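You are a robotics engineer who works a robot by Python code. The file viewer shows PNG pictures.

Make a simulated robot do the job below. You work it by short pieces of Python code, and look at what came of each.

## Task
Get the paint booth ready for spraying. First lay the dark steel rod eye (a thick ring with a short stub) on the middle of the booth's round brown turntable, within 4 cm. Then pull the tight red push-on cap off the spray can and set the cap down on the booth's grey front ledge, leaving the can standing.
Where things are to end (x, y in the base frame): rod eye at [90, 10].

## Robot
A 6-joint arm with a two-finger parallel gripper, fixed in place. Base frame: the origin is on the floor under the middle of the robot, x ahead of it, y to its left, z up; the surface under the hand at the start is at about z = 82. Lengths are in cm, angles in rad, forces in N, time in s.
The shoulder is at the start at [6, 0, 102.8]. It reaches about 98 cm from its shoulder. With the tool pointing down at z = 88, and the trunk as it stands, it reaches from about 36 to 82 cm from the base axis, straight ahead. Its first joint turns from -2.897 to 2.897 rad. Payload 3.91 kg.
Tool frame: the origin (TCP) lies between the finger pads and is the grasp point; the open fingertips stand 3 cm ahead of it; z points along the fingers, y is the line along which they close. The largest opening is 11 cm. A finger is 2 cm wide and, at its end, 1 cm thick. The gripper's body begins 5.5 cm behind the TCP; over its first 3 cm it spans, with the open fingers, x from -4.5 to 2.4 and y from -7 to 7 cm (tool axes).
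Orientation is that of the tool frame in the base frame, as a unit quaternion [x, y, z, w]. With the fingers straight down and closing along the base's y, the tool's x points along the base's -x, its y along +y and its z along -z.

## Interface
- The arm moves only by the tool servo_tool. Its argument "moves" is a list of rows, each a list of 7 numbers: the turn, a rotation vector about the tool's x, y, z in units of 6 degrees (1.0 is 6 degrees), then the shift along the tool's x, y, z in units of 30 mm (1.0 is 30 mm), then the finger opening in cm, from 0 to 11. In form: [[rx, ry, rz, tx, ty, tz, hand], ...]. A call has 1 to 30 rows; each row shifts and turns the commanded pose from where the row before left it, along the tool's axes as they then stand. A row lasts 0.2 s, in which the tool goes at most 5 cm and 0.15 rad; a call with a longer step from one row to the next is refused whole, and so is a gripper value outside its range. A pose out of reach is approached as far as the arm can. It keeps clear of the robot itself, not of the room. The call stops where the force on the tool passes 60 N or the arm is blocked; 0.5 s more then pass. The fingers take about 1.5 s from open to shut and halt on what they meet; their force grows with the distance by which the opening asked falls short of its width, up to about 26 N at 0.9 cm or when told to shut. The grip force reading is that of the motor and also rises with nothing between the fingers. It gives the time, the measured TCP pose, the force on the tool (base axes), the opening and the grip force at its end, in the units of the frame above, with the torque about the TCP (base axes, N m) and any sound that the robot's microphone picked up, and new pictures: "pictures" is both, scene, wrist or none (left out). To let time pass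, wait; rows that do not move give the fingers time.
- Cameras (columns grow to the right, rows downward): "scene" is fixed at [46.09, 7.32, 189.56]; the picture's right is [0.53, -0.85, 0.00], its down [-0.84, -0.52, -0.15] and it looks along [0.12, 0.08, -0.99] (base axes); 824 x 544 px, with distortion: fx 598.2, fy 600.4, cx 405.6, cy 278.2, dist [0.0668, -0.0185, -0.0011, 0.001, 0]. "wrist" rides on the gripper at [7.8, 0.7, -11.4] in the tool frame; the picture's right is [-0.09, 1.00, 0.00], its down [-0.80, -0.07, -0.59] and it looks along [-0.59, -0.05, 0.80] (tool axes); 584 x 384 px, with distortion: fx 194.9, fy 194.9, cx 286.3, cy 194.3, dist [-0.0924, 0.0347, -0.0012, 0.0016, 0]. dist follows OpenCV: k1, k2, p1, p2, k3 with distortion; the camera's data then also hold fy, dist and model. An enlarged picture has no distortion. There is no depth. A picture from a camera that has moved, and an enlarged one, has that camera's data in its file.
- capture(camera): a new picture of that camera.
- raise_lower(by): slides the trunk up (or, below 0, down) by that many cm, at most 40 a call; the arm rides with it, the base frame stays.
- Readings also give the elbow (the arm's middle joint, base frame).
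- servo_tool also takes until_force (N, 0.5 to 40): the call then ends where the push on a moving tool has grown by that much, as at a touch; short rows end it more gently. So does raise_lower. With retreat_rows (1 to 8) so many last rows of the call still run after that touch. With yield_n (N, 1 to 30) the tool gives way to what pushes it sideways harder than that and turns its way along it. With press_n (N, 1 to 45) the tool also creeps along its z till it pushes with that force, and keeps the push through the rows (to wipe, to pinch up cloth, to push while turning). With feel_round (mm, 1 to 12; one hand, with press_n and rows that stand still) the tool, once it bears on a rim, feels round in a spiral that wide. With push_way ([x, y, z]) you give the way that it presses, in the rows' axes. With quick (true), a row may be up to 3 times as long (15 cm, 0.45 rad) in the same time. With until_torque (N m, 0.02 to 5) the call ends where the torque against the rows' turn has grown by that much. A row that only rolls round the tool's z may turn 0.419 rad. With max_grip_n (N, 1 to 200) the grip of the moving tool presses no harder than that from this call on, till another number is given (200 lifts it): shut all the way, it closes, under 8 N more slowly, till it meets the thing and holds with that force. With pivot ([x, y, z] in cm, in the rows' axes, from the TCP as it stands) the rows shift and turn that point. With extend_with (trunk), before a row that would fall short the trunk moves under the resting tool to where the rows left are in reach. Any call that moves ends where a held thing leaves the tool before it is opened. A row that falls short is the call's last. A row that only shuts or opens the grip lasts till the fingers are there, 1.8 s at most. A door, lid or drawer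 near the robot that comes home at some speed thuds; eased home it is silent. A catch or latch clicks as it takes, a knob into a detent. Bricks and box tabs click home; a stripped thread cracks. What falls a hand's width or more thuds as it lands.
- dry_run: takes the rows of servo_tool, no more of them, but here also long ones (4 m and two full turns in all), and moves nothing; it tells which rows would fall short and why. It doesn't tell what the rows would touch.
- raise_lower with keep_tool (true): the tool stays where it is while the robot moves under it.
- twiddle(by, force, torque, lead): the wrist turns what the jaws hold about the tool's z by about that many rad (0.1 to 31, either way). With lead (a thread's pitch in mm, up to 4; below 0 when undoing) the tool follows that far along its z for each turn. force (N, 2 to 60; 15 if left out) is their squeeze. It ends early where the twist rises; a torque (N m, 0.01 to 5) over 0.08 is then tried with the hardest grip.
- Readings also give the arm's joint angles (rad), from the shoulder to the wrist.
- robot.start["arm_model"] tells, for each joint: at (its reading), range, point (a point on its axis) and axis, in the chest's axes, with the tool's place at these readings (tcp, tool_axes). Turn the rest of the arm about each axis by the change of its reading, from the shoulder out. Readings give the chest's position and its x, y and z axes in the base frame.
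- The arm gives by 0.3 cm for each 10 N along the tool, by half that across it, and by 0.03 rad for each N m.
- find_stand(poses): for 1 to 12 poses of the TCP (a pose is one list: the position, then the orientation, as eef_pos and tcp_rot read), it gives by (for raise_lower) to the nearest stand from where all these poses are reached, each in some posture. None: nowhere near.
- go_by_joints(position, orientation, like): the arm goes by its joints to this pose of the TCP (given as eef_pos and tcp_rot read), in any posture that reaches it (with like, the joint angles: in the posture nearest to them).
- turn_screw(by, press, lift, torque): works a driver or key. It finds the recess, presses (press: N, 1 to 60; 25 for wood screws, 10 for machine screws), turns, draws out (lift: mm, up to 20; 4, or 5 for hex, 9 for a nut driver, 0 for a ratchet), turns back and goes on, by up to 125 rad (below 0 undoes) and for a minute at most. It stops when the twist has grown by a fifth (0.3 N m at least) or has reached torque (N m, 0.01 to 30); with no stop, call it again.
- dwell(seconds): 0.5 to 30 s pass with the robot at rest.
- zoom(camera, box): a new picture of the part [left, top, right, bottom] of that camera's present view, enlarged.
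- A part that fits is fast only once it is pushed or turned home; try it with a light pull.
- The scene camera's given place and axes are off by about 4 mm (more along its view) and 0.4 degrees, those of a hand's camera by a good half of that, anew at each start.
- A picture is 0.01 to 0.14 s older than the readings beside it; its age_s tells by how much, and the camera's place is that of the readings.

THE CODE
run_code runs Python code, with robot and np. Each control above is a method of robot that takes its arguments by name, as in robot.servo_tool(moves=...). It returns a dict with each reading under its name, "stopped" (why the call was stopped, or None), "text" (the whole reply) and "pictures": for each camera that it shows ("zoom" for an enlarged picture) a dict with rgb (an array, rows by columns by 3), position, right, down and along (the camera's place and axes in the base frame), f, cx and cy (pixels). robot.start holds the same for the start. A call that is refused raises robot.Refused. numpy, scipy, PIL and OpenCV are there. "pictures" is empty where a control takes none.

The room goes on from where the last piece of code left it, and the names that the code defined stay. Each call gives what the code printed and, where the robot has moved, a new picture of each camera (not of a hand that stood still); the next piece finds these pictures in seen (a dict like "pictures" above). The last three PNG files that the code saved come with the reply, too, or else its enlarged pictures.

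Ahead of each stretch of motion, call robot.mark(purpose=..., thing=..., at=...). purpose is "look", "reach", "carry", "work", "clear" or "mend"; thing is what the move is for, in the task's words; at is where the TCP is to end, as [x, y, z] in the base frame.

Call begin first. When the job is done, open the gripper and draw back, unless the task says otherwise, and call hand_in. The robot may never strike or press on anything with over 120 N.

Request:
begin()

```text
The code runs in /workdir/runs/start0.
time_s: 0.0
eef_pos: [39.15, -18.48, 120.94]
tcp_rot: [0.0, 1.0, 0.0, 0.0]
force: [-0.4, -0.4, -0.1]
wrist_torque: [0.01, 0.03, 0.0]
grip_width: 10.99
gripper_force: 0.1
joint angles: [0.504, -0.075, 0.0, 1.784, 0.0, 1.433, -0.506]
elbow: [6.65, -0.48, 142.95]
trunk travel left (down, up): [-45.3, 15.7]
chest position: [-0.06, 0.08, 102.75]
chest axes: [[1.0, 0.0004, 0.0], [-0.0004, 1.0, 0.0], [0.0, 0.0, 1.0]]
at 0 s; pictures: scene, wrist
```

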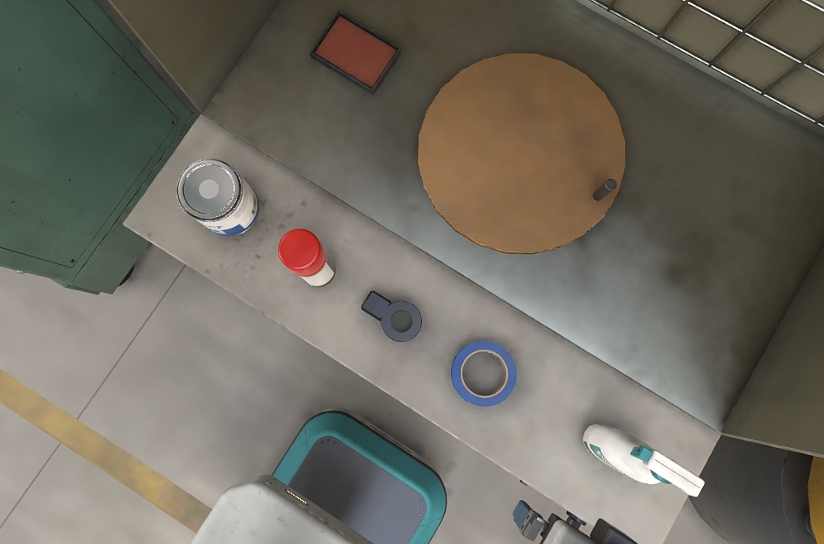

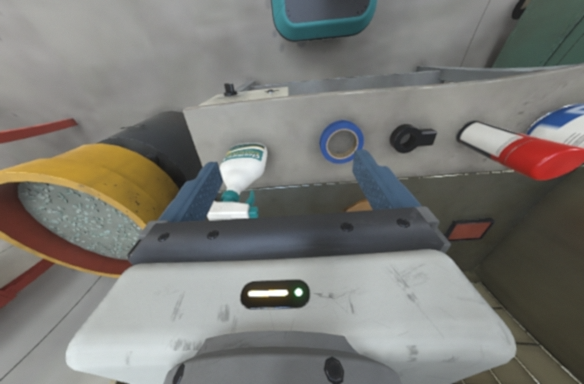

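```python
import json
s=robot.start
for k,v in s.items():
    if k not in('pictures','text'): print(k,v)
for c,p in s['pictures'].items():
    print(c,{k:v for k,v in p.items() if k!='rgb'})
z1=robot.zoom(camera='scene',box=[260,210,440,360])
z2=robot.zoom(camera='scene',box=[400,30,660,270])
z3=robot.zoom(camera='wrist',box=[370,80,584,220])
print({k:v for k,v in z1['pictures']['zoom'].items() if k!='rgb'}, z1['pictures']['zoom']['rgb'].shape)
```

```text
stopped None
time_s 0.0
eef_pos [39.15, -18.48, 120.94]
tcp_rot [0.0, 1.0, 0.0, 0.0]
force [-0.4, -0.4, -0.1]
wrist_torque [0.01, 0.03, 0.0]
grip_width 10.99
gripper_force 0.1
joint angles [0.504, -0.075, 0.0, 1.784, 0.0, 1.433, -0.506]
elbow [6.65, -0.48, 142.95]
trunk travel left (down, up) [-45.3, 15.7]
chest position [-0.06, 0.08, 102.75]
chest axes [[1.0, 0.0004, 0.0], [-0.0004, 1.0, 0.0], [0.0, 0.0, 1.0]]
arm_model {'at': [0.50492, -0.07435, 0.0, 1.7832, 0.0, 1.43274, -0.50527], 'range': [[-2.86234, 2.86234], [-1.46608, 2.05949], [0.0, 0.0], [0.03491, 2.56563], [-2.86234, 2.86234], [-2.00713, 2.00713], [-3.00197, 3.00197]], 'point': [[6.0, 0.0, -15.98], [6.0, 0.0, 0.02], [5.22, 0.43, 11.98], [6.69, -0.39, 40.19], [17.41, -6.31, 42.3], [39.22, -18.37, 38.84], [39.22, -18.37, 31.84]], 'axis': [[0.0, 0.0, -1.0], [0.4838, 0.8752, 0.0], [0.0, 0.0, 0.0], [0.4838, 0.8752, 0.0], [0.8669, -0.4792, -0.1376], [0.4838, 0.8752, 0.0], [0.0, 0.0, -1.0]], 'slides': [False, False, False, False, False, False, False], 'tcp': [39.22, -18.37, 18.34], 'tool_axes': [[-1.0, -0.0003, 0.0], [-0.0003, 1.0, 0.0], [0.0, 0.0, -1.0]]}
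scene {'position': array([ 46.09,   7.32, 189.56]), 'right': array([ 0.5281, -0.8492,  0.    ]), 'down': array([-0.84  , -0.5224, -0.1466]), 'along': array([ 0.1245,  0.0774, -0.9892]), 'f': 598.2, 'cx': 405.6, 'cy': 278.2, 'fy': 600.4, 'dist': array([ 0.0668, -0.0185, -0.0011,  0.001 ,  0.    ]), 'model': 'radial', 'age_s': 0.085}
wrist {'position': array([ 31.38, -17.65, 132.41]), 'right': array([8.610e-02, 9.963e-01, 4.000e-04]), 'down': array([ 0.8012, -0.0695,  0.5944]), 'along': array([ 0.5923, -0.0508, -0.8042]), 'f': 194.9, 'cx': 286.3, 'cy': 194.3, 'fy': 194.9, 'dist': array([-0.0924,  0.0347, -0.0012,  0.0016,  0.    ]), 'model': 'radial', 'age_s': 0.091}
{'position': array([ 46.09,   7.32, 189.56]), 'right': array([ 0.5281, -0.8492,  0.    ]), 'down': array([-0.84  , -0.5224, -0.1466]), 'along': array([ 0.1245,  0.0774, -0.9892]), 'f': 2175.8, 'cx': 613.3, 'cy': 246.7, 'age_s': 0.085} (543, 824, 3)
at 0 s; pictures: 002_zoom.png, 003_zoom.png, 004_zoom.png
```

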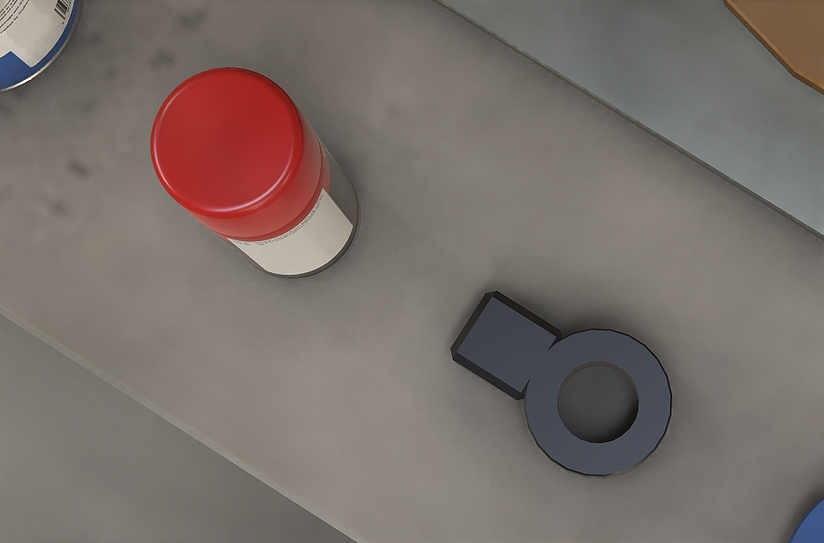

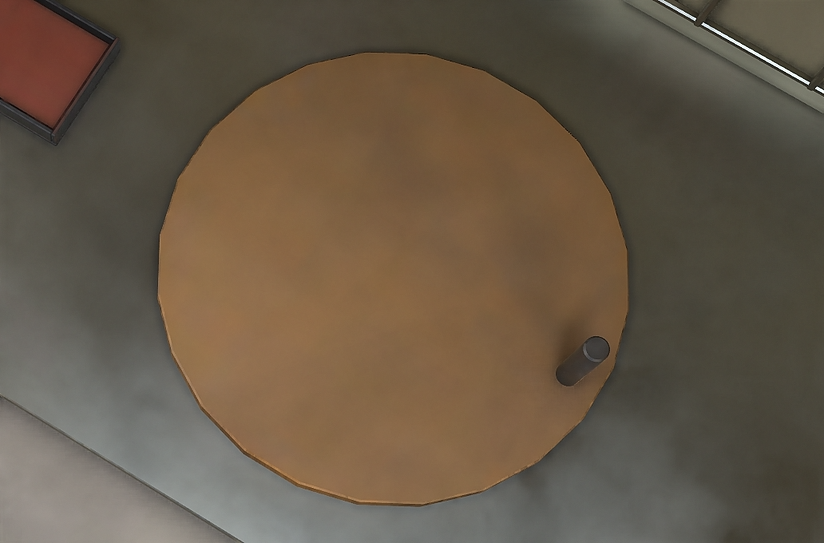

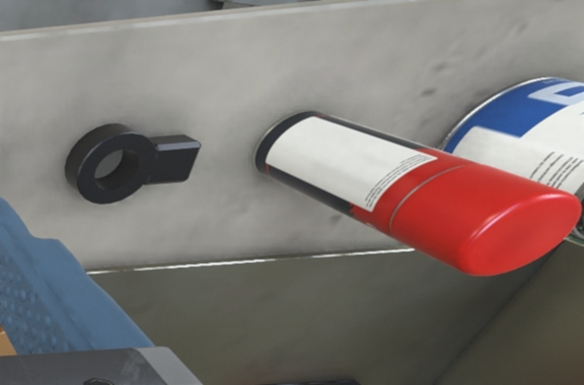

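```python
import cv2
from scipy.spatial.transform import Rotation as R
from PIL import Image
def ray(p,u,v):
    f=p['f'];fy=p.get('fy',f)
    if 'dist' in p and p['dist'] is not None:
        K=np.array([[f,0,p['cx']],[0,fy,p['cy']],[0,0,1.]])
        x,y=cv2.undistortPointsIter(np.array([[[u,v]]],float),K,np.array(p['dist']),None,None,(3,100,1e-9))[0,0]
    else: x,y=(u-p['cx'])/f,(v-p['cy'])/fy
    d=np.array(p['right'])*x+np.array(p['down'])*y+np.array(p['along'])
    return np.array(p['position'],float),d/np.linalg.norm(d)
def onz(p,u,v,z):
    o,d=ray(p,u,v);return o+d*(z-o[2])/d[2]
def tri(*obs):
    A=np.zeros((3,3));b=np.zeros(3);L=[]
    for p,u,v in obs:
        o,d=ray(p,u,v);M=np.eye(3)-np.outer(d,d);A+=M;b+=M@o;L.append((o,M))
    X=np.linalg.solve(A,b);return X,[np.linalg.norm(M@(X-o)) for o,M in L]
def proj(p,X):
    X=np.atleast_2d(np.array(X,float))-p['position']
    c=np.stack([X@p['right'],X@p['down'],X@p['along']],1)
    f=p['f'];fy=p.get('fy',f)
    K=np.array([[f,0,p['cx']],[0,fy,p['cy']],[0,0,1.]])
    return cv2.projectPoints(c,np.zeros(3),np.zeros(3),K,np.array(p.get('dist',np.zeros(5)),float))[0][:,0]
np.set_printoptions(precision=2,suppress=True)
Z1,Z2,Z3=[z['pictures']['zoom'] for z in(z1,z2,z3)]
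S0=s['pictures']['scene'];W0=s['pictures']['wrist']
print('ring top',tri((Z1,598,402),(Z3,117,168)))
print('cap top',tri((Z1,227,142),(Z3,522,230)))
print('stub corner',tri((Z1,494,298),(Z3,187,180)),tri((Z1,457,351),(Z3,197,147)))
for z in (82,84,86,88):
    print(z,'turn',[onz(Z2,*q,z) for q in[(393,278),(158,278),(628,278),(393,52),(393,504),(567,376)]])
for q in [(123,225),(203,115),(722,433),(680,510),(484,374),(232,212),(600,438)]: print(q,onz(S0,*q,82))
print('ledge corner',tri((S0,722,433),(W0,200,192)))
z4=robot.zoom(camera='scene',box=[350,275,440,355])
z5=robot.zoom(camera='scene',box=[262,218,352,298])
z6=robot.zoom(camera='wrist',box=[310,160,520,330])
```

```text
ring top (array([52.2 , 12.34, 84.48]), [np.float64(0.3341906617877087), np.float64(0.3341906617876984)])
cap top (array([ 51.97,  30.28, 101.42]), [np.float64(0.55667715616694), np.float64(0.55667715616692)])
stub corner (array([53.81, 19.24, 84.94]), [np.float64(0.3051928380429475), np.float64(0.3051928380429305)]) (array([50.74, 19.41, 84.38]), [np.float64(0.2668738590300438), np.float64(0.26687385903005956)])
82 turn [array([90.82,  9.83, 82.  ]), array([80.69, 26.11, 82.  ]), array([100.95,  -6.46,  82.  ]), array([107.87,  19.78,  82.  ]), array([74.61,  0.37, 82.  ]), array([91.11, -6.26, 82.  ])]
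84 turn [array([89.99,  9.78, 84.  ]), array([80.05, 25.77, 84.  ]), array([99.93, -6.2 , 84.  ]), array([106.72,  19.54,  84.  ]), array([74.08,  0.49, 84.  ]), array([90.27, -6.01, 84.  ])]
86 turn [array([89.16,  9.73, 86.  ]), array([79.4 , 25.42, 86.  ]), array([98.91, -5.95, 86.  ]), array([105.57,  19.31,  86.  ]), array([73.55,  0.62, 86.  ]), array([89.43, -5.76, 86.  ])]
88 turn [array([88.32,  9.69, 88.  ]), array([78.76, 25.07, 88.  ]), array([97.89, -5.69, 88.  ]), array([104.42,  19.08,  88.  ]), array([73.02,  0.75, 88.  ]), array([88.6 , -5.51, 88.  ])]
(123, 225) [40.74 64.49 82.  ]
(203, 115) [65.7  64.18 82.  ]
(722, 433) [ 65.53 -44.51  82.  ]
(680, 510) [ 50.58 -44.33  82.  ]
(484, 374) [52.44 -5.08 82.  ]
(232, 212) [53.17 49.29 82.  ]
(600, 438) [ 53.72 -27.53  82.  ]
ledge corner (array([ 65.22, -46.62,  81.9 ]), [np.float64(1.9117237850901083), np.float64(1.911723785090107)])
at 0 s; pictures: 005_zoom.png, 006_zoom.png, 007_zoom.png
```

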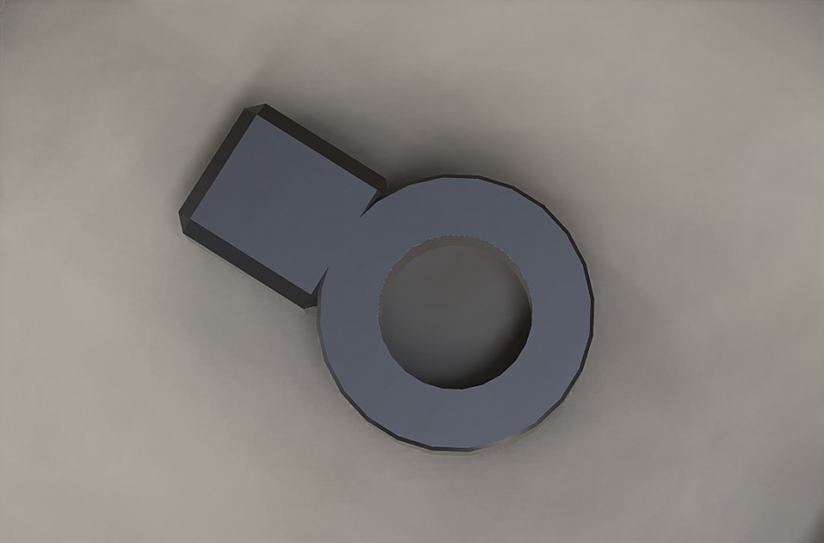

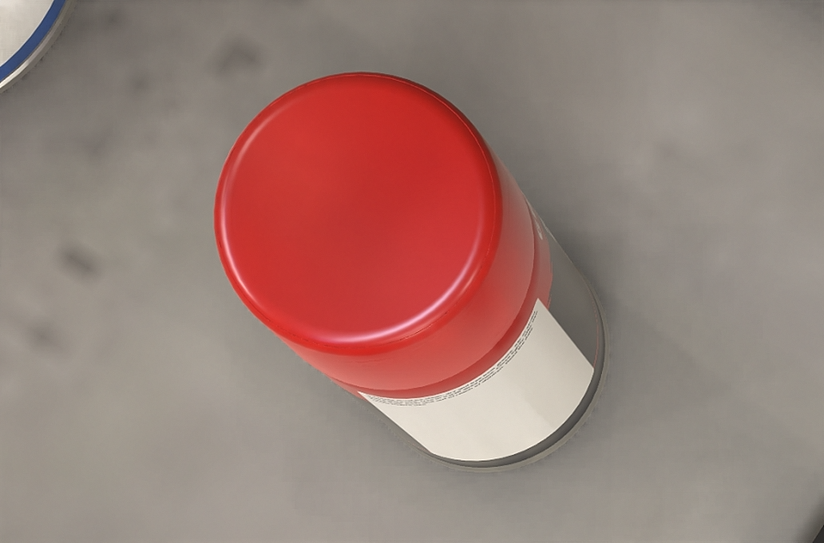

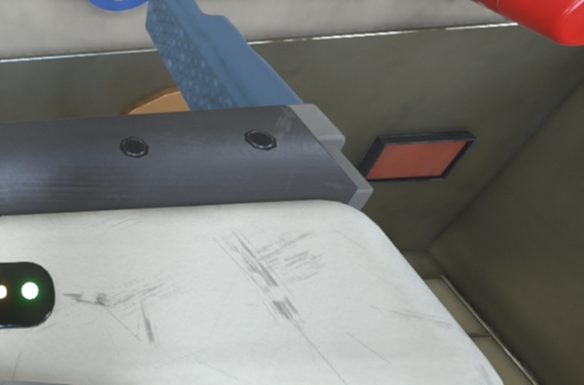

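```python
Z4,Z5=[z['pictures']['zoom'] for z in(z4,z5)]
for q in [(455,312),(318,312),(594,312),(379,312),(533,312),(255,114),(190,220),(378,189),(312,294),(266,104),(184,233)]: print(q,onz(Z4,*q,84.6))
print('tape',tri((S0,484,374),(W0,342,143)))
print('cap',[onz(Z5,*q,101.4) for q in[(358,212),(214,212),(502,212)]])
AM=s['arm_model']
def fk(q,chest=None):
    chest=np.array(chest if chest is not None else last['chest position'])
    Rm=np.eye(3);t=np.zeros(3);pts=[]
    for i in range(7):
        a=np.array(AM['axis'][i]);p=np.array(AM['point'][i])
        pts.append(Rm@p+t+chest)
        Ri=R.from_rotvec(a*(q[i]-AM['at'][i])).as_matrix()
        t=t+Rm@(p-Ri@p);Rm=Rm@Ri
    return Rm@np.array(AM['tcp'])+t+chest,R.from_matrix(Rm@np.array(AM['tool_axes']).T),pts
from scipy.optimize import least_squares
def ik(P,Q,q0,chest=None):
    idx=[0,1,3,4,5,6]
    def f(x):
        q=np.zeros(7);q[idx]=x;p,r,_=fk(q,chest)
        return np.r_[p-P,30*(r*Q.inv()).as_rotvec()]
    lo=np.array(AM['range'])[idx,0];hi=np.array(AM['range'])[idx,1]
    o=least_squares(f,np.clip(np.array(q0)[idx],lo+1e-4,hi-1e-4),bounds=(lo,hi));q=np.zeros(7);q[idx]=o.x
    return q,np.linalg.norm(o.fun)
last=s
DOWN=R.from_quat([0,1,0,0])
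def ori(yaw,tilt): return R.from_euler('z',yaw,degrees=True)*R.from_euler('y',-tilt,degrees=True)*DOWN
print(ori(0,22).as_matrix())
for t in(18,22,26):
    print(t,ik(np.array([52.2,11.4,85.4]),ori(90,t),s['joint angles']),ik(np.array([87.4,9.8,88]),ori(6,t),s['joint angles']),ik(np.array([87.4,9.8,95]),ori(6,t),s['joint angles']))
print(robot.find_stand(poses=[[52.2,11.4,85.4,*ori(90,22).as_quat()],[87.4,9.8,88,*ori(6,22).as_quat()],[87.4,9.8,95,*ori(6,22).as_quat()],[52,30.3,100,*ori(30,0).as_quat()]])['text'])
```

```text
(455, 312) [52.48 12.17 84.6 ]
(318, 312) [50.62 15.17 84.6 ]
(594, 312) [54.37  9.13 84.6 ]
(379, 312) [51.45 13.83 84.6 ]
(533, 312) [53.54 10.47 84.6 ]
(255, 114) [54.1  19.29 84.6 ]
(190, 220) [50.89 19.24 84.6 ]
(378, 189) [54.13 15.55 84.6 ]
(312, 294) [50.93 15.55 84.6 ]
(266, 104) [54.47 19.19 84.6 ]
(184, 233) [50.52 19.19 84.6 ]
tape (array([52.19, -4.76, 83.28]), [np.float64(0.24422641064413617), np.float64(0.24422641064415265)])
cap [array([ 52.48,  30.07, 101.4 ]), array([ 50.8 ,  32.76, 101.4 ]), array([ 54.15,  27.38, 101.4 ])]
[[-0.93  0.    0.37]
 [ 0.    1.    0.  ]
 [-0.37  0.   -0.93]]
18 (array([-0.11,  0.56,  0.  ,  2.05,  0.59,  0.58, -1.97]), np.float64(3.400186309226186e-14)) (array([-0.12,  1.22,  0.  ,  0.59, -0.01,  1.01,  0.02]), np.float64(3.1948506134172496e-13)) (array([-0.12,  1.19,  0.  ,  0.48, -0.01,  1.16,  0.02]), np.float64(7.728628656505092e-14))
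22 (array([-0.08,  0.56,  0.  ,  2.05,  0.7 ,  0.61, -2.09]), np.float64(5.4778258408045585e-14)) (array([-0.12,  1.16,  0.  ,  0.74, -0.01,  0.86,  0.02]), np.float64(2.0334489649667453e-12)) (array([-0.12,  1.1 ,  0.  ,  0.67, -0.01,  0.99,  0.02]), np.float64(3.0342151973644725e-10))
26 (array([-0.05,  0.58,  0.  ,  2.06,  0.81,  0.65, -2.21]), np.float64(3.507405518581159e-11)) (array([-0.12,  1.11,  0.  ,  0.86, -0.01,  0.72,  0.02]), np.float64(2.990495290738348e-14)) (array([-0.12,  1.04,  0.  ,  0.8 , -0.01,  0.84,  0.02]), np.float64(3.1756974897975285e-14))
by: None
at 0 s; pictures: scene, wrist
```

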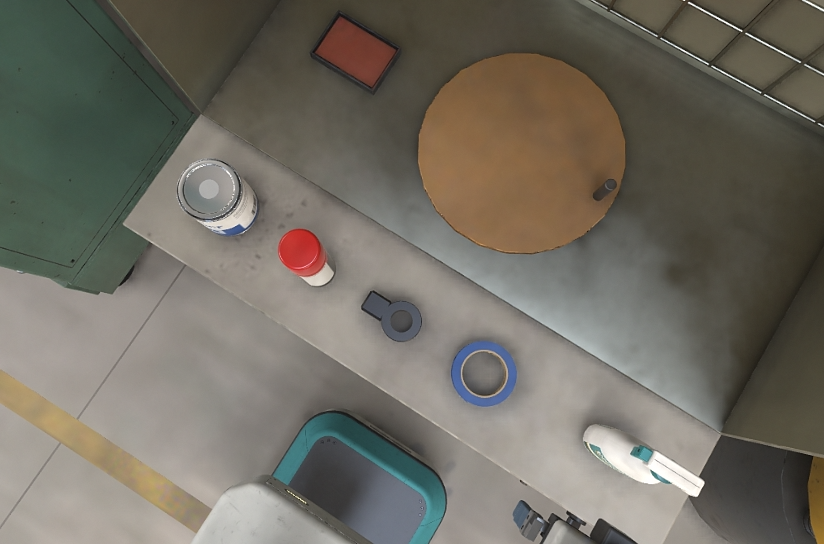

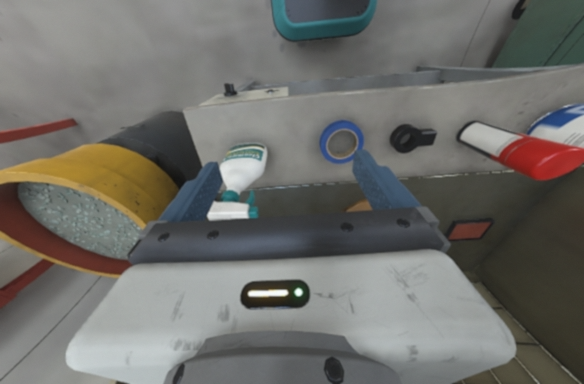

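```python
def pose(r=None):
    r=r or last
    return np.array(r['eef_pos'],float),R.from_quat(r['tcp_rot'])
def row(p0,r0,p1,r1,g):
    return [*((r0.inv()*r1).as_rotvec()/np.radians(6)).tolist(),*(r0.inv().apply(np.array(p1)-p0)/3).tolist(),float(g)]
p0,r0=pose()
for t in (22,26,30,35):
  for P,y in(([52.2,11.4,85.4],90),([87.4,9.8,88],6),([87.4,9.8,94],6)):
    print(t,P,robot.dry_run(moves=[row(p0,r0,P,ori(y,t),11)])['text'])
print(robot.dry_run(moves=[row(p0,r0,[52,30.3,100],ori(30,0),11)])['text'])
```

```text
22 [52.2, 11.4, 85.4] every row is in reach
22 [87.4, 9.8, 88] every row is in reach
22 [87.4, 9.8, 94] every row is in reach
26 [52.2, 11.4, 85.4] every row is in reach
26 [87.4, 9.8, 88] every row is in reach
26 [87.4, 9.8, 94] every row is in reach
30 [52.2, 11.4, 85.4] every row is in reach
30 [87.4, 9.8, 88] every row is in reach
30 [87.4, 9.8, 94] every row is in reach
35 [52.2, 11.4, 85.4] every row is in reach
35 [87.4, 9.8, 88] every row is in reach
35 [87.4, 9.8, 94] every row is in reach
every row is in reach
at 0 s; pictures: scene, wrist
```

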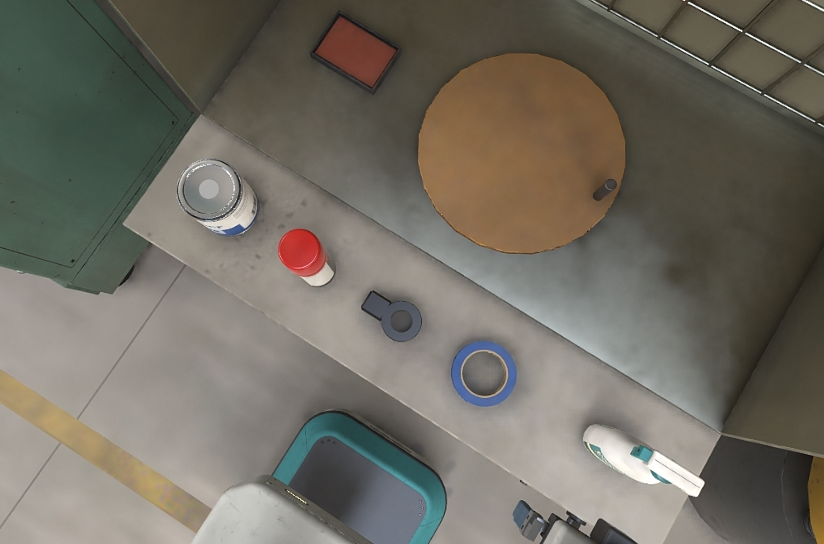

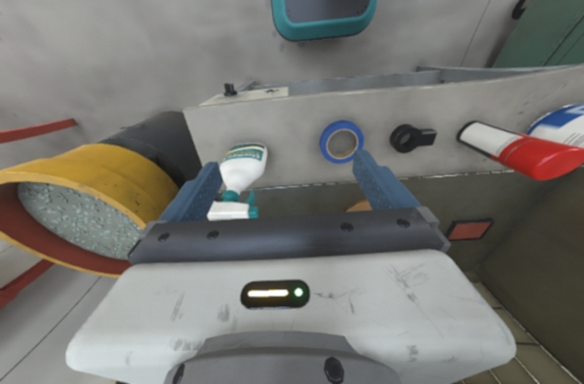

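```python
from scipy.spatial.transform import Slerp
from math import comb
def plan(ctrl,r1,g,p0=None,r0=None,vmax=4.0,wmax=0.12,rot_span=(0,1),nmin=2):
    # Bezier path through control points, eased; turn blended in on the way
    if p0 is None: p0,r0=pose()
    C=np.array([p0]+[np.array(c,float) for c in ctrl]);k=len(C)-1
    u=np.linspace(0,1,400);B=sum(comb(k,i)*np.outer(u**i*(1-u)**(k-i),C[i]) for i in range(k+1))
    L=np.r_[0,np.cumsum(np.linalg.norm(np.diff(B,axis=0),axis=1))]+1e-6*u;L/=L[-1]
    sl=Slerp([0,1],R.concatenate([r0,r1]))
    for n in range(nmin,80):
        t=np.linspace(0,1,n+1);a=0.22
        e=np.where(t<a,t**2/(2*a),np.where(t>1-a,(1-a)-(1-t)**2/(2*a),t-a/2))/(1-a)
        P=np.stack([np.interp(e,L,B[:,j]) for j in range(3)],1)
        Q=sl(np.clip((e-rot_span[0])/(rot_span[1]-rot_span[0]),0,1))
        if np.linalg.norm(np.diff(P,axis=0),axis=1).max()<=vmax and max((Q[i].inv()*Q[i+1]).magnitude() for i in range(n))<=wmax: break
    return [row(P[i],Q[i],P[i+1],Q[i+1],g) for i in range(n)]
def go(rows,**k):
    global last
    last=robot.servo_tool(moves=rows,**k);print(last['text']);return last
def still(g,n=1): return [[0,0,0,0,0,0,g]]*n
RG=ori(90,25);zt=RG.apply([0,0,1])
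G=np.array([52.3,11.3,85.4]);PRE=G-7*zt+[0,0,2]
rows=plan([PRE-10*zt,PRE],RG,11);print(len(rows),robot.dry_run(moves=rows)['text'],PRE,RG.as_quat())
robot.mark(purpose='reach',thing='rod eye',at=PRE.tolist())
r=go(rows,pictures='both');W1=r['pictures']['wrist']
u,v=proj(W1,[52.3,14,84])[0];print(u,v)
Z7=robot.zoom(camera='wrist',box=[int(u-90),int(v-70),int(u+90),int(v+50)])['pictures']['zoom']
```

```text
18 every row is in reach [52.3   8.34 93.74] [-0.69  0.69  0.15  0.15]
time_s: 4.1
eef_pos: [52.35, 8.56, 93.81]
tcp_rot: [0.693, -0.688, -0.153, -0.153]
force: [-0.1, -1.2, 0.5]
wrist_torque: [-0.03, 0.0, -0.01]
grip_width: 10.99
gripper_force: 0.1
joint angles: [0.003, 0.408, 0.0, 2.019, 0.616, 0.819, -2.032]
elbow: [25.23, 0.02, 138.05]
joints allow a turn about the tool's z of: [5.061, -0.873]
trunk travel left (down, up): [-45.3, 15.7]
chest position: [-0.05, 0.08, 102.75]
chest axes: [[1.0, 0.0004, -0.0001], [-0.0004, 1.0, 0.0], [0.0001, 0.0, 1.0]]
286.54106785111037 138.5097367981558
at 4 s; pictures: scene, wrist, 026_zoom.png
```

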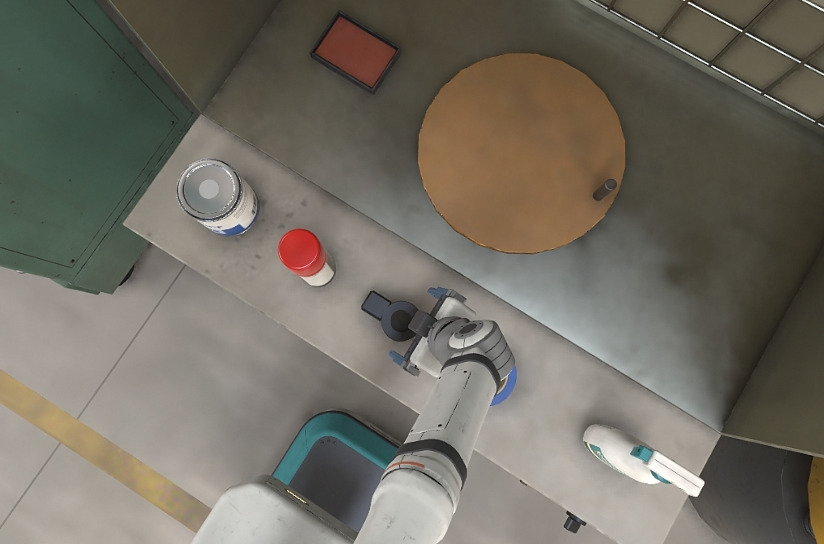

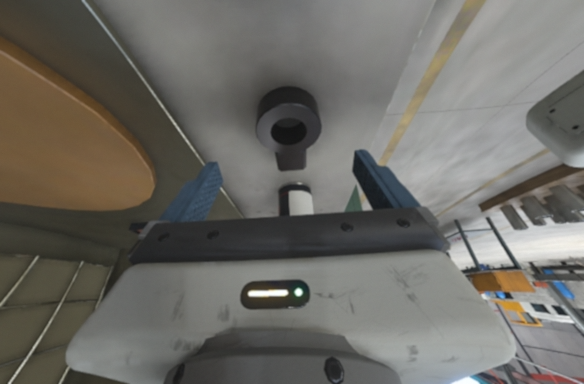

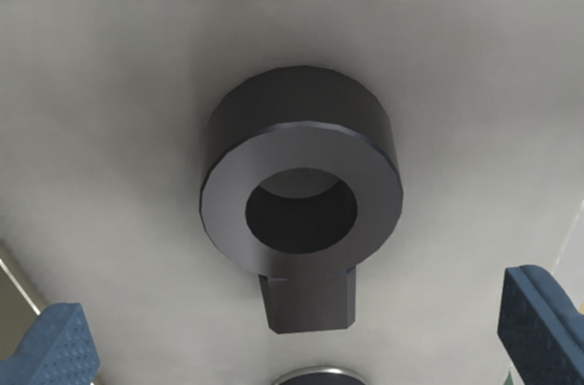

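```python
print(tri((Z7,301,212),(Z4,455,312)),tri((Z7,301,212),(Z3,117,168)))
print(tri((Z7,276,333),(Z4,255,114)),tri((Z7,347,328),(Z4,190,220)))
for z in(84.5,85,85.5):
    print(z,[onz(Z7,*q,z) for q in[(301,167),(301,253),(246,212),(357,210),(199,205),(403,198),(301,122)]])
for z in(81.5,82,82.5): print(z,onz(Z7,303,66,z),onz(Z7,320,367,z))
for z in(83,84,85,86): print(z,[round(float(np.linalg.norm(onz(W1,*q,z)[:2]-[90,10])),2) for q in[(30,59),(80,95),(130,143),(152,185),(120,209),(60,206),(10,200)]],np.linalg.norm(onz(Z2,158,278,z)-onz(Z2,628,278,z))/2)
Z8=robot.zoom(camera='wrist',box=[0,20,260,240])['pictures']['zoom']
```

```text
(array([52.22, 12.15, 84.88]), [np.float64(0.24634779626677464), np.float64(0.24634779626677367)]) (array([51.98, 12.6 , 84.35]), [np.float64(0.011535304257583718), np.float64(0.011535304257578758)])
(array([53.83, 19.26, 84.98]), [np.float64(0.24083946614031668), np.float64(0.24083946614031862)]) (array([50.59, 19.16, 85.09]), [np.float64(0.27595471101299995), np.float64(0.27595471101299773)])
84.5 [array([51.85, 10.5 , 84.5 ]), array([52.12, 14.62, 84.5 ]), array([53.97, 12.26, 84.5 ]), array([49.93, 12.61, 84.5 ]), array([55.59, 11.75, 84.5 ]), array([48.29, 12.22, 84.5 ]), array([51.75,  8.81, 84.5 ])]
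85 [array([51.85, 10.08, 85.  ]), array([52.1 , 14.07, 85.  ]), array([53.91, 11.79, 85.  ]), array([49.99, 12.13, 85.  ]), array([55.48, 11.3 , 85.  ]), array([48.39, 11.75, 85.  ]), array([51.75,  8.44, 85.  ])]
85.5 [array([51.84,  9.66, 85.5 ]), array([52.09, 13.53, 85.5 ]), array([53.84, 11.32, 85.5 ]), array([50.04, 11.65, 85.5 ]), array([55.36, 10.84, 85.5 ]), array([48.5 , 11.28, 85.5 ]), array([51.74,  8.07, 85.5 ])]
81.5 [51.56  8.9  81.5 ] [51.66 28.05 81.5 ]
82 [51.56  8.59 82.  ] [51.66 27.25 82.  ]
82.5 [51.56  8.28 82.5 ] [51.66 26.45 82.5 ]
83 [18.31, 18.02, 17.62, 18.64, 21.54, 21.77, 22.06] 19.00226876395253
84 [19.54, 19.25, 18.64, 18.71, 19.64, 18.86, 18.79] 18.82394416969621
85 [20.77, 20.49, 19.71, 18.99, 18.01, 16.08, 15.58] 18.645619575439902
86 [22.01, 21.73, 20.83, 19.47, 16.73, 13.54, 12.47] 18.46729498118359
at 4 s; pictures: 028_zoom.png
```

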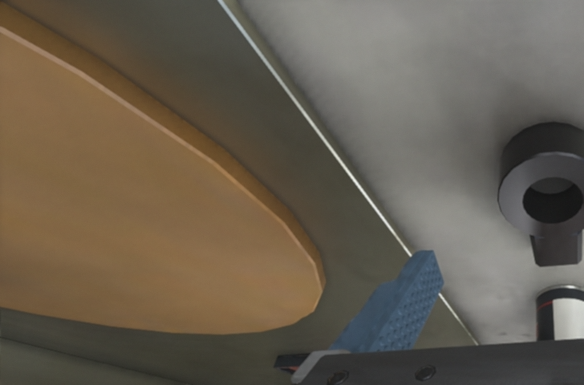

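```python
G=np.array([52.05,11.4,85.5])
robot.mark(purpose='reach',thing='rod eye',at=G.tolist())
r=go(plan([G],RG,9.5,vmax=2.2)+still(0,1),pictures='both')
```

```text
time_s: 7.0
eef_pos: [51.95, 11.39, 85.31]
tcp_rot: [0.69, -0.69, -0.154, -0.153]
force: [-0.7, 0.3, 0.4]
wrist_torque: [0.25, -0.23, 0.05]
grip_width: 6.9
gripper_force: 25.8
joint angles: [-0.058, 0.567, 0.0, 2.063, 0.785, 0.642, -2.182]
elbow: [30.72, 1.32, 134.24]
joints allow a turn about the tool's z of: [5.061, -0.698]
trunk travel left (down, up): [-45.3, 15.7]
chest position: [-0.04, 0.08, 102.75]
chest axes: [[1.0, 0.0003, -0.0001], [-0.0003, 1.0, 0.0], [0.0001, 0.0, 1.0]]
at 7 s; pictures: scene, wrist
```

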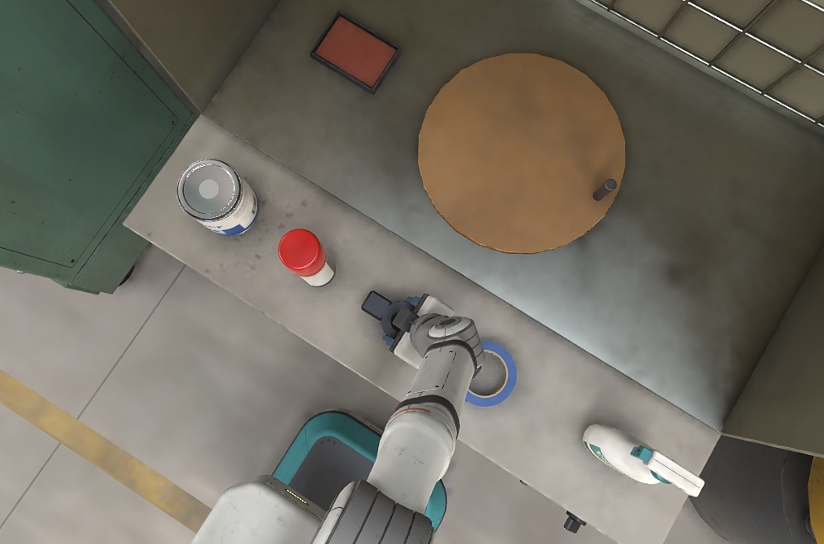

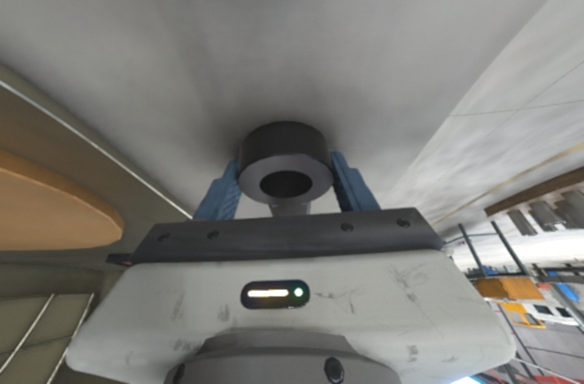

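```python
W2=r['pictures']['wrist'];GP,GR=pose()
robot.mark(purpose='carry',thing='rod eye',at=[87.7,9.75,87.6])
r=go(plan([GP+[0,0,4],GP+[1.5,0,7]],RG,0,vmax=2.2),pictures='both')
```

```text
time_s: 8.5
eef_pos: [53.69, 11.38, 92.49]
tcp_rot: [-0.691, 0.691, 0.151, 0.15]
force: [-0.2, 0.1, -7.7]
wrist_torque: [-0.24, 0.01, 0.01]
grip_width: 6.9
gripper_force: 26.4
joint angles: [-0.058, 0.454, 0.0, 1.986, 0.63, 0.782, -1.983]
elbow: [26.84, 1.16, 136.95]
joints allow a turn about the tool's z of: [4.887, -0.873]
trunk travel left (down, up): [-45.3, 15.7]
chest position: [0.06, 0.04, 102.83]
chest axes: [[1.0, 0.0003, -0.0007], [-0.0003, 1.0, -0.0002], [0.0007, 0.0002, 1.0]]
at 8 s; pictures: scene, wrist
```

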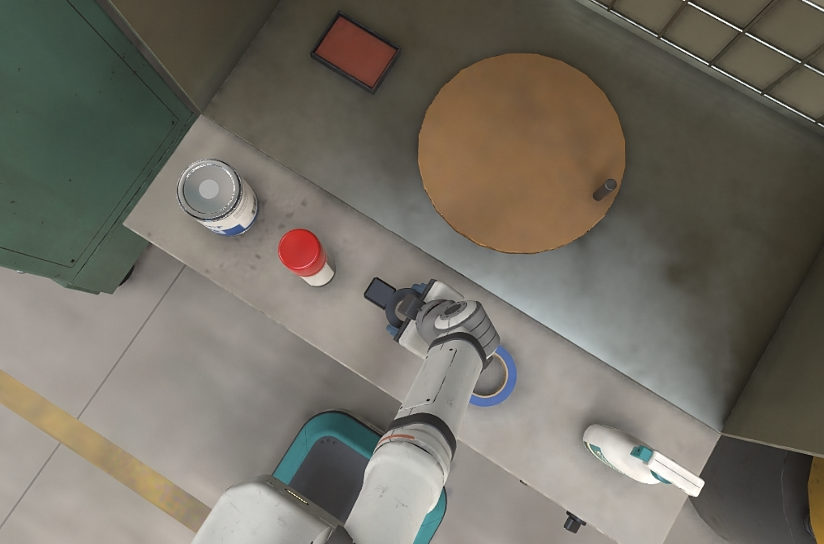

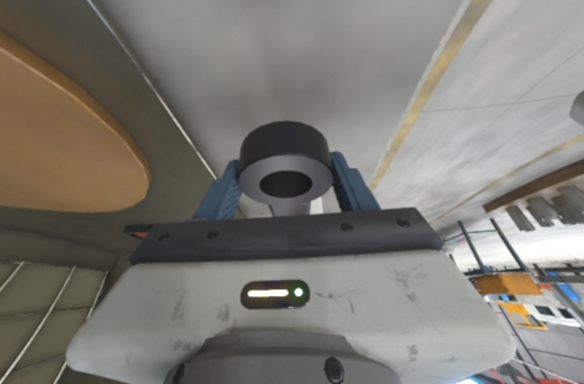

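```python
RP=ori(7,25);T=np.array([87.8,9.75,89.0])
rows=plan([[72,10.5,95],T+[0,0,5.5],T],RP,0,vmax=3.2,wmax=0.11,rot_span=(0,0.92));d=robot.dry_run(moves=rows)['text'];print(len(rows),d)
assert d.startswith('every')
robot.mark(purpose='carry',thing='rod eye',at=[87.8,9.75,87.5])
r=go(rows)
if not r['stopped']:
    p,q=pose()
    r=go([row(p,q,p+[0,0,-0.3],q,0)]*9,until_force=5,pictures='both')
```

```text
19 every row is in reach
time_s: 9.8
eef_pos: [59.53, 10.9, 93.34]
tcp_rot: [-0.595, 0.774, 0.134, 0.17]
force: [0.0, 0.1, -0.3]
wrist_torque: [0.01, 0.02, 0.02]
grip_width: 3.82
gripper_force: 0.1
joint angles: [-0.049, 0.513, 0.0, 1.857, 0.641, 0.745, -1.735]
elbow: [28.95, 0.93, 135.69]
joints allow a turn about the tool's z of: [4.712, -1.222]
trunk travel left (down, up): [-45.3, 15.7]
chest position: [-0.03, -0.02, 102.76]
chest axes: [[1.0, 0.0003, 0.0003], [-0.0003, 1.0, 0.0001], [-0.0003, -0.0001, 1.0]]
stopped in row 5: the held thing left the tool; the commanded pose is now the measured one
at 10 s; pictures: scene, wrist
```

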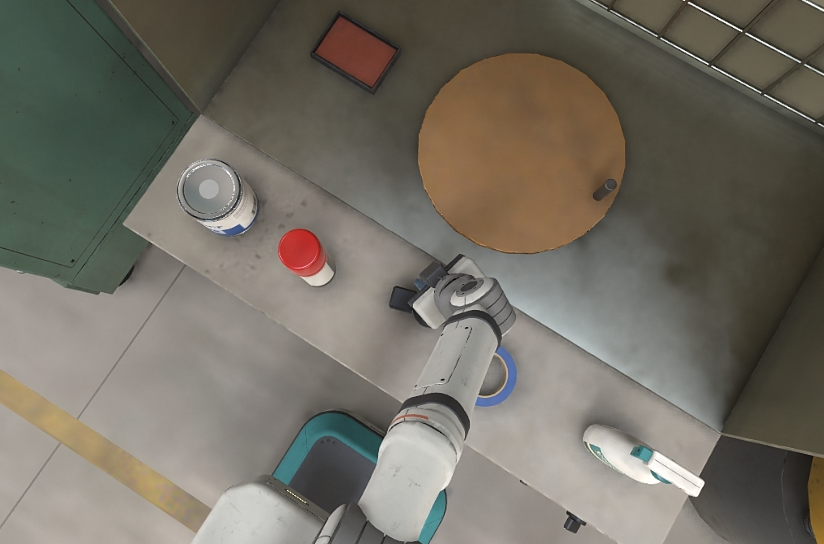

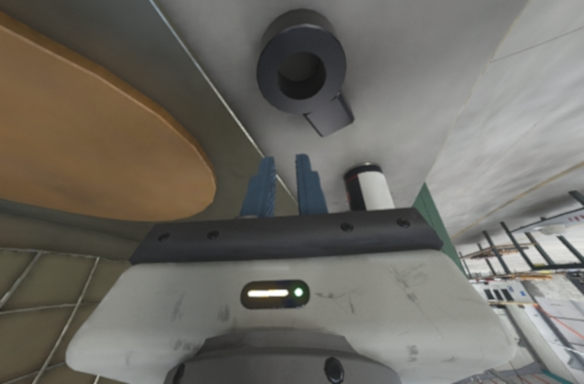

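```python
import os
print(sorted(os.listdir('.')))
W3=seen['wrist'];S3=seen['scene']
Z9=robot.zoom(camera='wrist',box=[190,0,420,150])['pictures']['zoom']
Z10=robot.zoom(camera='scene',box=[360,250,480,350])['pictures']['zoom']
Z11=robot.zoom(camera='wrist',box=[220,140,350,226])['pictures']['zoom']
```

```text
['.link', '.mark', '.new', '.shown', 'now.json', 'pics', 'printed.txt']
at 10 s; pictures: 036_zoom.png, 037_zoom.png, 038_zoom.png
```

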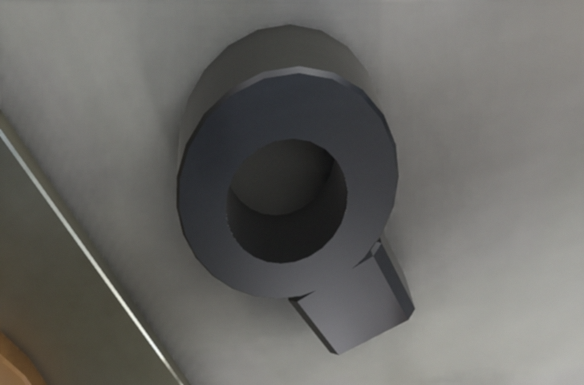

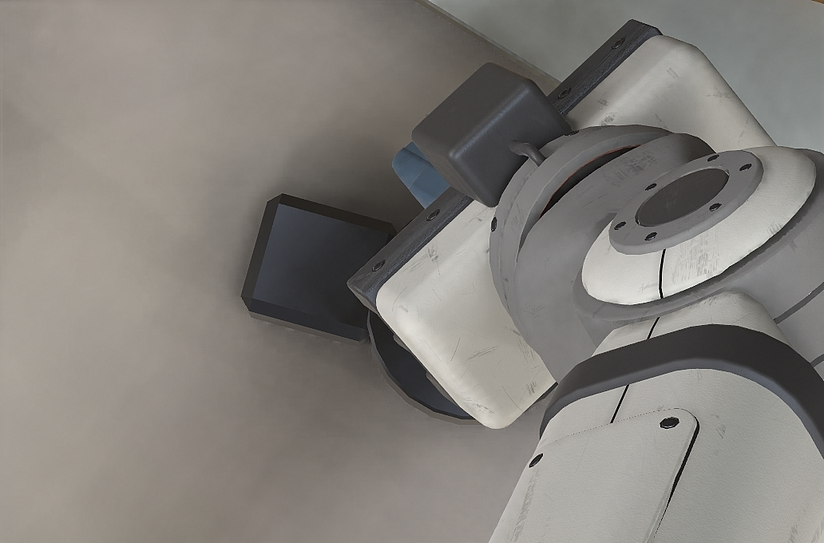

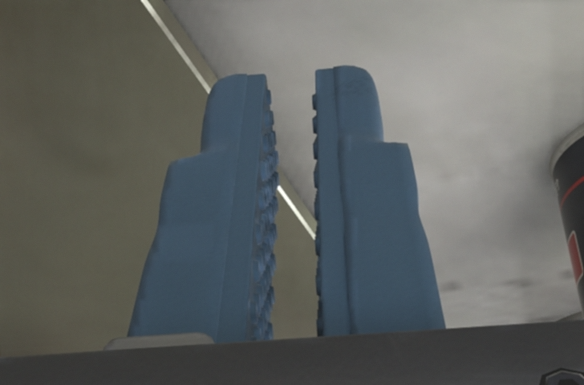

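```python
fs=sorted(f for f in os.listdir('pics') if 'wrist' in f and f.endswith('.png'));print(fs)
ims=[Image.open('pics/'+f).convert('RGB').crop((220,110,360,225)).resize((560,460),Image.LANCZOS) for f in fs[-3:-1]]
o=Image.new('RGB',(1120,460));o.paste(ims[0],(0,0));o.paste(ims[1],(560,0));o.save('cmp.png')
def fitc(P):
    P=np.array(P)[:,:2];A=np.c_[2*P,np.ones(len(P))];x=np.linalg.lstsq(A,(P**2).sum(1),rcond=None)[0]
    rr=np.sqrt(x[2]+x[0]**2+x[1]**2);return x[:2],round(rr,3),round(np.std(np.linalg.norm(P-x[:2],axis=1)),3)
for z in(84.6,84.8,85):
    print(z,fitc([onz(Z9,*q,z) for q in[(295,139),(327,151),(347,195),(328,243),(282,263),(243,247),(227,205),(250,156)]]),fitc([onz(Z9,*q,z) for q in[(300,68),(398,178),(178,205),(258,295),(372,103),(215,108)]]),onz(Z9,337,353,z),onz(Z9,408,319,z),onz(Z9,299,301,z),onz(Z9,372,256,z))
print([onz(Z10,*q,84.8) for q in[(279,203),(252,298)]])
print(onz(Z9,292,25,82),onz(Z9,300,68,84.7))
print(robot.capture(camera='wrist').get('grip_width'))
```

```text
['000_wrist.png', '001_wrist.png', '009_wrist.png', '023_wrist.png', '025_wrist.png', '027_wrist.png', '029_wrist.png', '030_wrist.png', '031_wrist.png', '032_wrist.png', '035_wrist.png']
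84.6 (array([56.98,  8.9 ]), np.float64(2.016), np.float64(0.014)) (array([56.96,  8.84]), np.float64(3.589), np.float64(0.023)) [56.53 16.16 84.6 ] [53.32 15.32 84.6 ] [57.49 12.69 84.6 ] [54.47 11.74 84.6 ]
84.8 (array([56.96,  8.78]), np.float64(1.99), np.float64(0.014)) (array([56.95,  8.72]), np.float64(3.543), np.float64(0.023)) [56.52 15.95 84.8 ] [53.36 15.12 84.8 ] [57.47 12.52 84.8 ] [54.48 11.58 84.8 ]
85 (array([56.95,  8.66]), np.float64(1.965), np.float64(0.013)) (array([56.93,  8.6 ]), np.float64(3.498), np.float64(0.023)) [56.52 15.74 85.  ] [53.39 14.92 85.  ] [57.45 12.36 85.  ] [54.5  11.43 85.  ]
[array([56.95, 16.15, 84.8 ]), array([53.87, 15.25, 84.8 ])]
[55.65  5.39 82.  ] [55.69  5.42 84.7 ]
None
at 10 s; pictures: cmp.png
```

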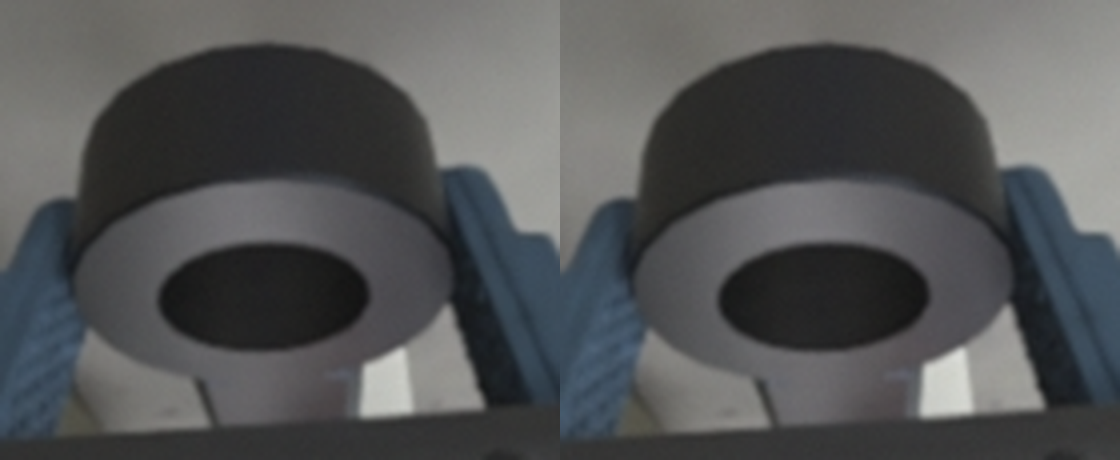

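```python
ims=[Image.open('pics/'+f).convert('RGB').crop((220,110,360,225)).resize((560,460),Image.LANCZOS) for f in ['030_wrist.png','032_wrist.png']]
o=Image.new('RGB',(1120,460));o.paste(ims[0],(0,0));o.paste(ims[1],(560,0));o.save('cmp.png')
print(open('now.json').read()[:600])
# where the finger tips lie in the tool frame
p,q=GP,GR
for y in(-3.45,3.45):
    print(y,proj(W2,[p+q.apply([x,y,z]) for x,z in[(1,3),(-1,3),(1,0),(-1,0)]]).round(1).tolist())
```

```text
{"scene": "pics/035_scene", "wrist": "pics/035_wrist"}
-3.45 [[244.7, 157.8], [249.5, 178.5], [237.3, 176.9], [243.5, 199.5]]
3.45 [[329.4, 150.9], [328.5, 172.4], [337.5, 169.2], [335.7, 193.0]]
at 10 s; pictures: cmp.png
```

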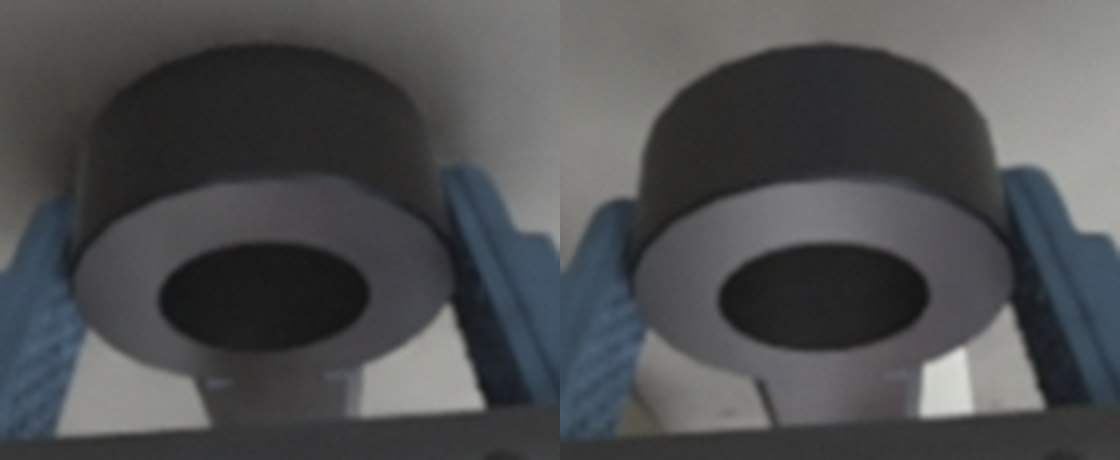

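```python
p0,r0=pose()
for t in(14,16,18,20,22):
    ok=[x for x in np.arange(86,91.1,0.5) if robot.dry_run(moves=[row(p0,r0,[x,13.2,87.5],ori(0,t),4)])['text'].startswith('every')]
    print(t,max(ok) if ok else None)
RC=np.array([56.97,8.82,0]);yaw=16.2;tl=10
RG=ori(yaw,tl);zt=RG.apply([0,0,1]);ax=RG.apply([0,1,0]);fw=np.array([np.cos(np.radians(yaw)),np.sin(np.radians(yaw)),0])
tip=RC+4.5*ax+0.2*fw+[0,0,82.5];G=tip-3*zt;PRE=G-4.2*zt;print(G,PRE)
rows=plan([PRE-3.5*zt,PRE],RG,7.6,vmax=2.5,rot_span=(0,0.95));print(len(rows),robot.dry_run(moves=rows)['text'])
robot.mark(purpose='mend',thing='rod eye',at=G.tolist())
r=go(rows,pictures='both')
Z12=robot.zoom(camera='wrist',box=[190,80,370,200])['pictures']['zoom']
```

```text
14 87.0
16 88.0
18 88.5
20 89.0
22 90.0
[55.41 13.05 85.45] [54.71 12.85 89.59]
12 every row is in reach
time_s: 12.9
eef_pos: [54.65, 12.91, 89.4]
tcp_rot: [-0.14, 0.986, 0.013, 0.087]
force: [-0.2, -0.6, 1.4]
wrist_torque: [-0.01, 0.02, -0.03]
grip_width: 7.64
gripper_force: 0.0
joint angles: [-0.257, 0.464, 0.0, 2.026, 0.01, 0.473, -0.033]
elbow: [26.56, 5.42, 137.02]
joints allow a turn about the tool's z of: [2.967, -2.967]
trunk travel left (down, up): [-45.3, 15.7]
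chest position: [0.01, -0.0, 102.76]
chest axes: [[1.0, 0.0002, -0.0002], [-0.0002, 1.0, -0.0001], [0.0002, 0.0001, 1.0]]
at 13 s; pictures: scene, wrist, 097_zoom.png
```

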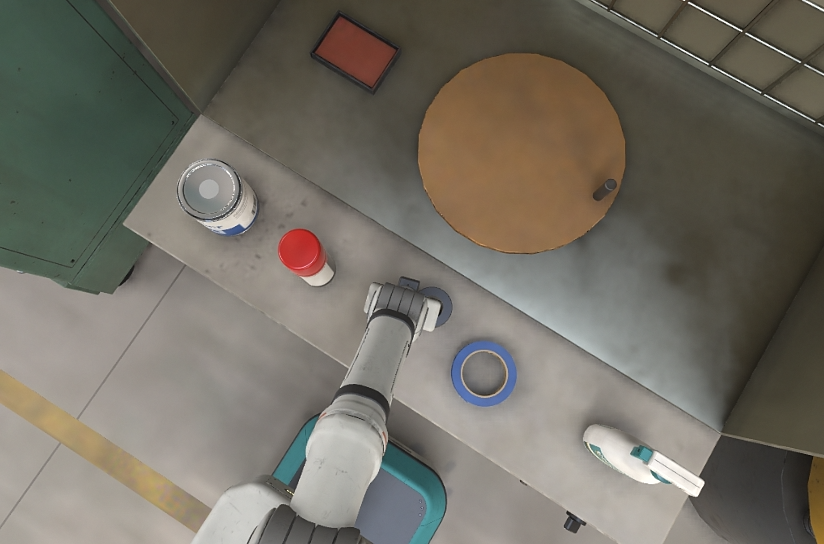

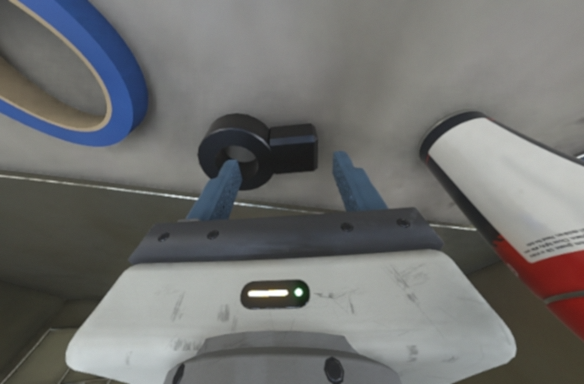

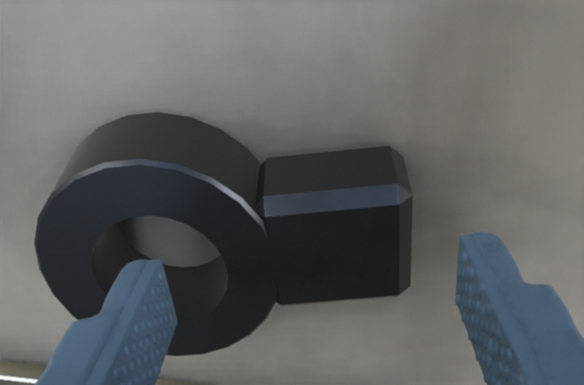

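```python
p,q=pose();W4=r['pictures']['wrist']
print(tri((Z12,398,205),(Z9,408,319)),tri((Z12,398,294),(Z9,337,353)))
for z in(84.5,84.7,84.9):
    print(z,fitc([onz(Z12,*a,z) for a in[(150,215),(200,233),(227,275),(215,308),(93,255),(110,228),(182,321)]]),fitc([onz(Z12,*a,z) for a in[(130,160),(35,245),(185,354),(240,198),(65,184),(260,325)]]),onz(Z12,398,205,z),onz(Z12,398,294,z))
for y in(-3.82,3.82):
    print(y,proj(Z12,[p+q.apply([x,y,z]) for x,z in[(1,3),(-1,3)]]).round(1).tolist())
```

```text
(array([53.37, 15.14, 84.81]), [np.float64(0.027696405071814235), np.float64(0.027696405071802713)]) (array([56.55, 16.13, 84.66]), [np.float64(0.025710468348260927), np.float64(0.025710468348269854)])
84.5 (array([57.23,  8.73]), np.float64(2.039), np.float64(0.021)) (array([57.16,  8.74]), np.float64(3.66), np.float64(0.022)) [53.58 15.25 84.5 ] [56.7 16.2 84.5]
84.7 (array([57.07,  8.76]), np.float64(2.012), np.float64(0.021)) (array([57.  ,  8.77]), np.float64(3.611), np.float64(0.022)) [53.46 15.19 84.7 ] [56.54 16.13 84.7 ]
84.9 (array([56.91,  8.79]), np.float64(1.984), np.float64(0.021)) (array([56.84,  8.79]), np.float64(3.562), np.float64(0.021)) [53.35 15.14 84.9 ] [56.38 16.06 84.9 ]
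-3.82 [[166.2, 258.4], [182.6, 321.7]]
3.82 [[455.0, 235.0], [451.3, 301.6]]
at 13 s; pictures: none, as the robot has not moved
```

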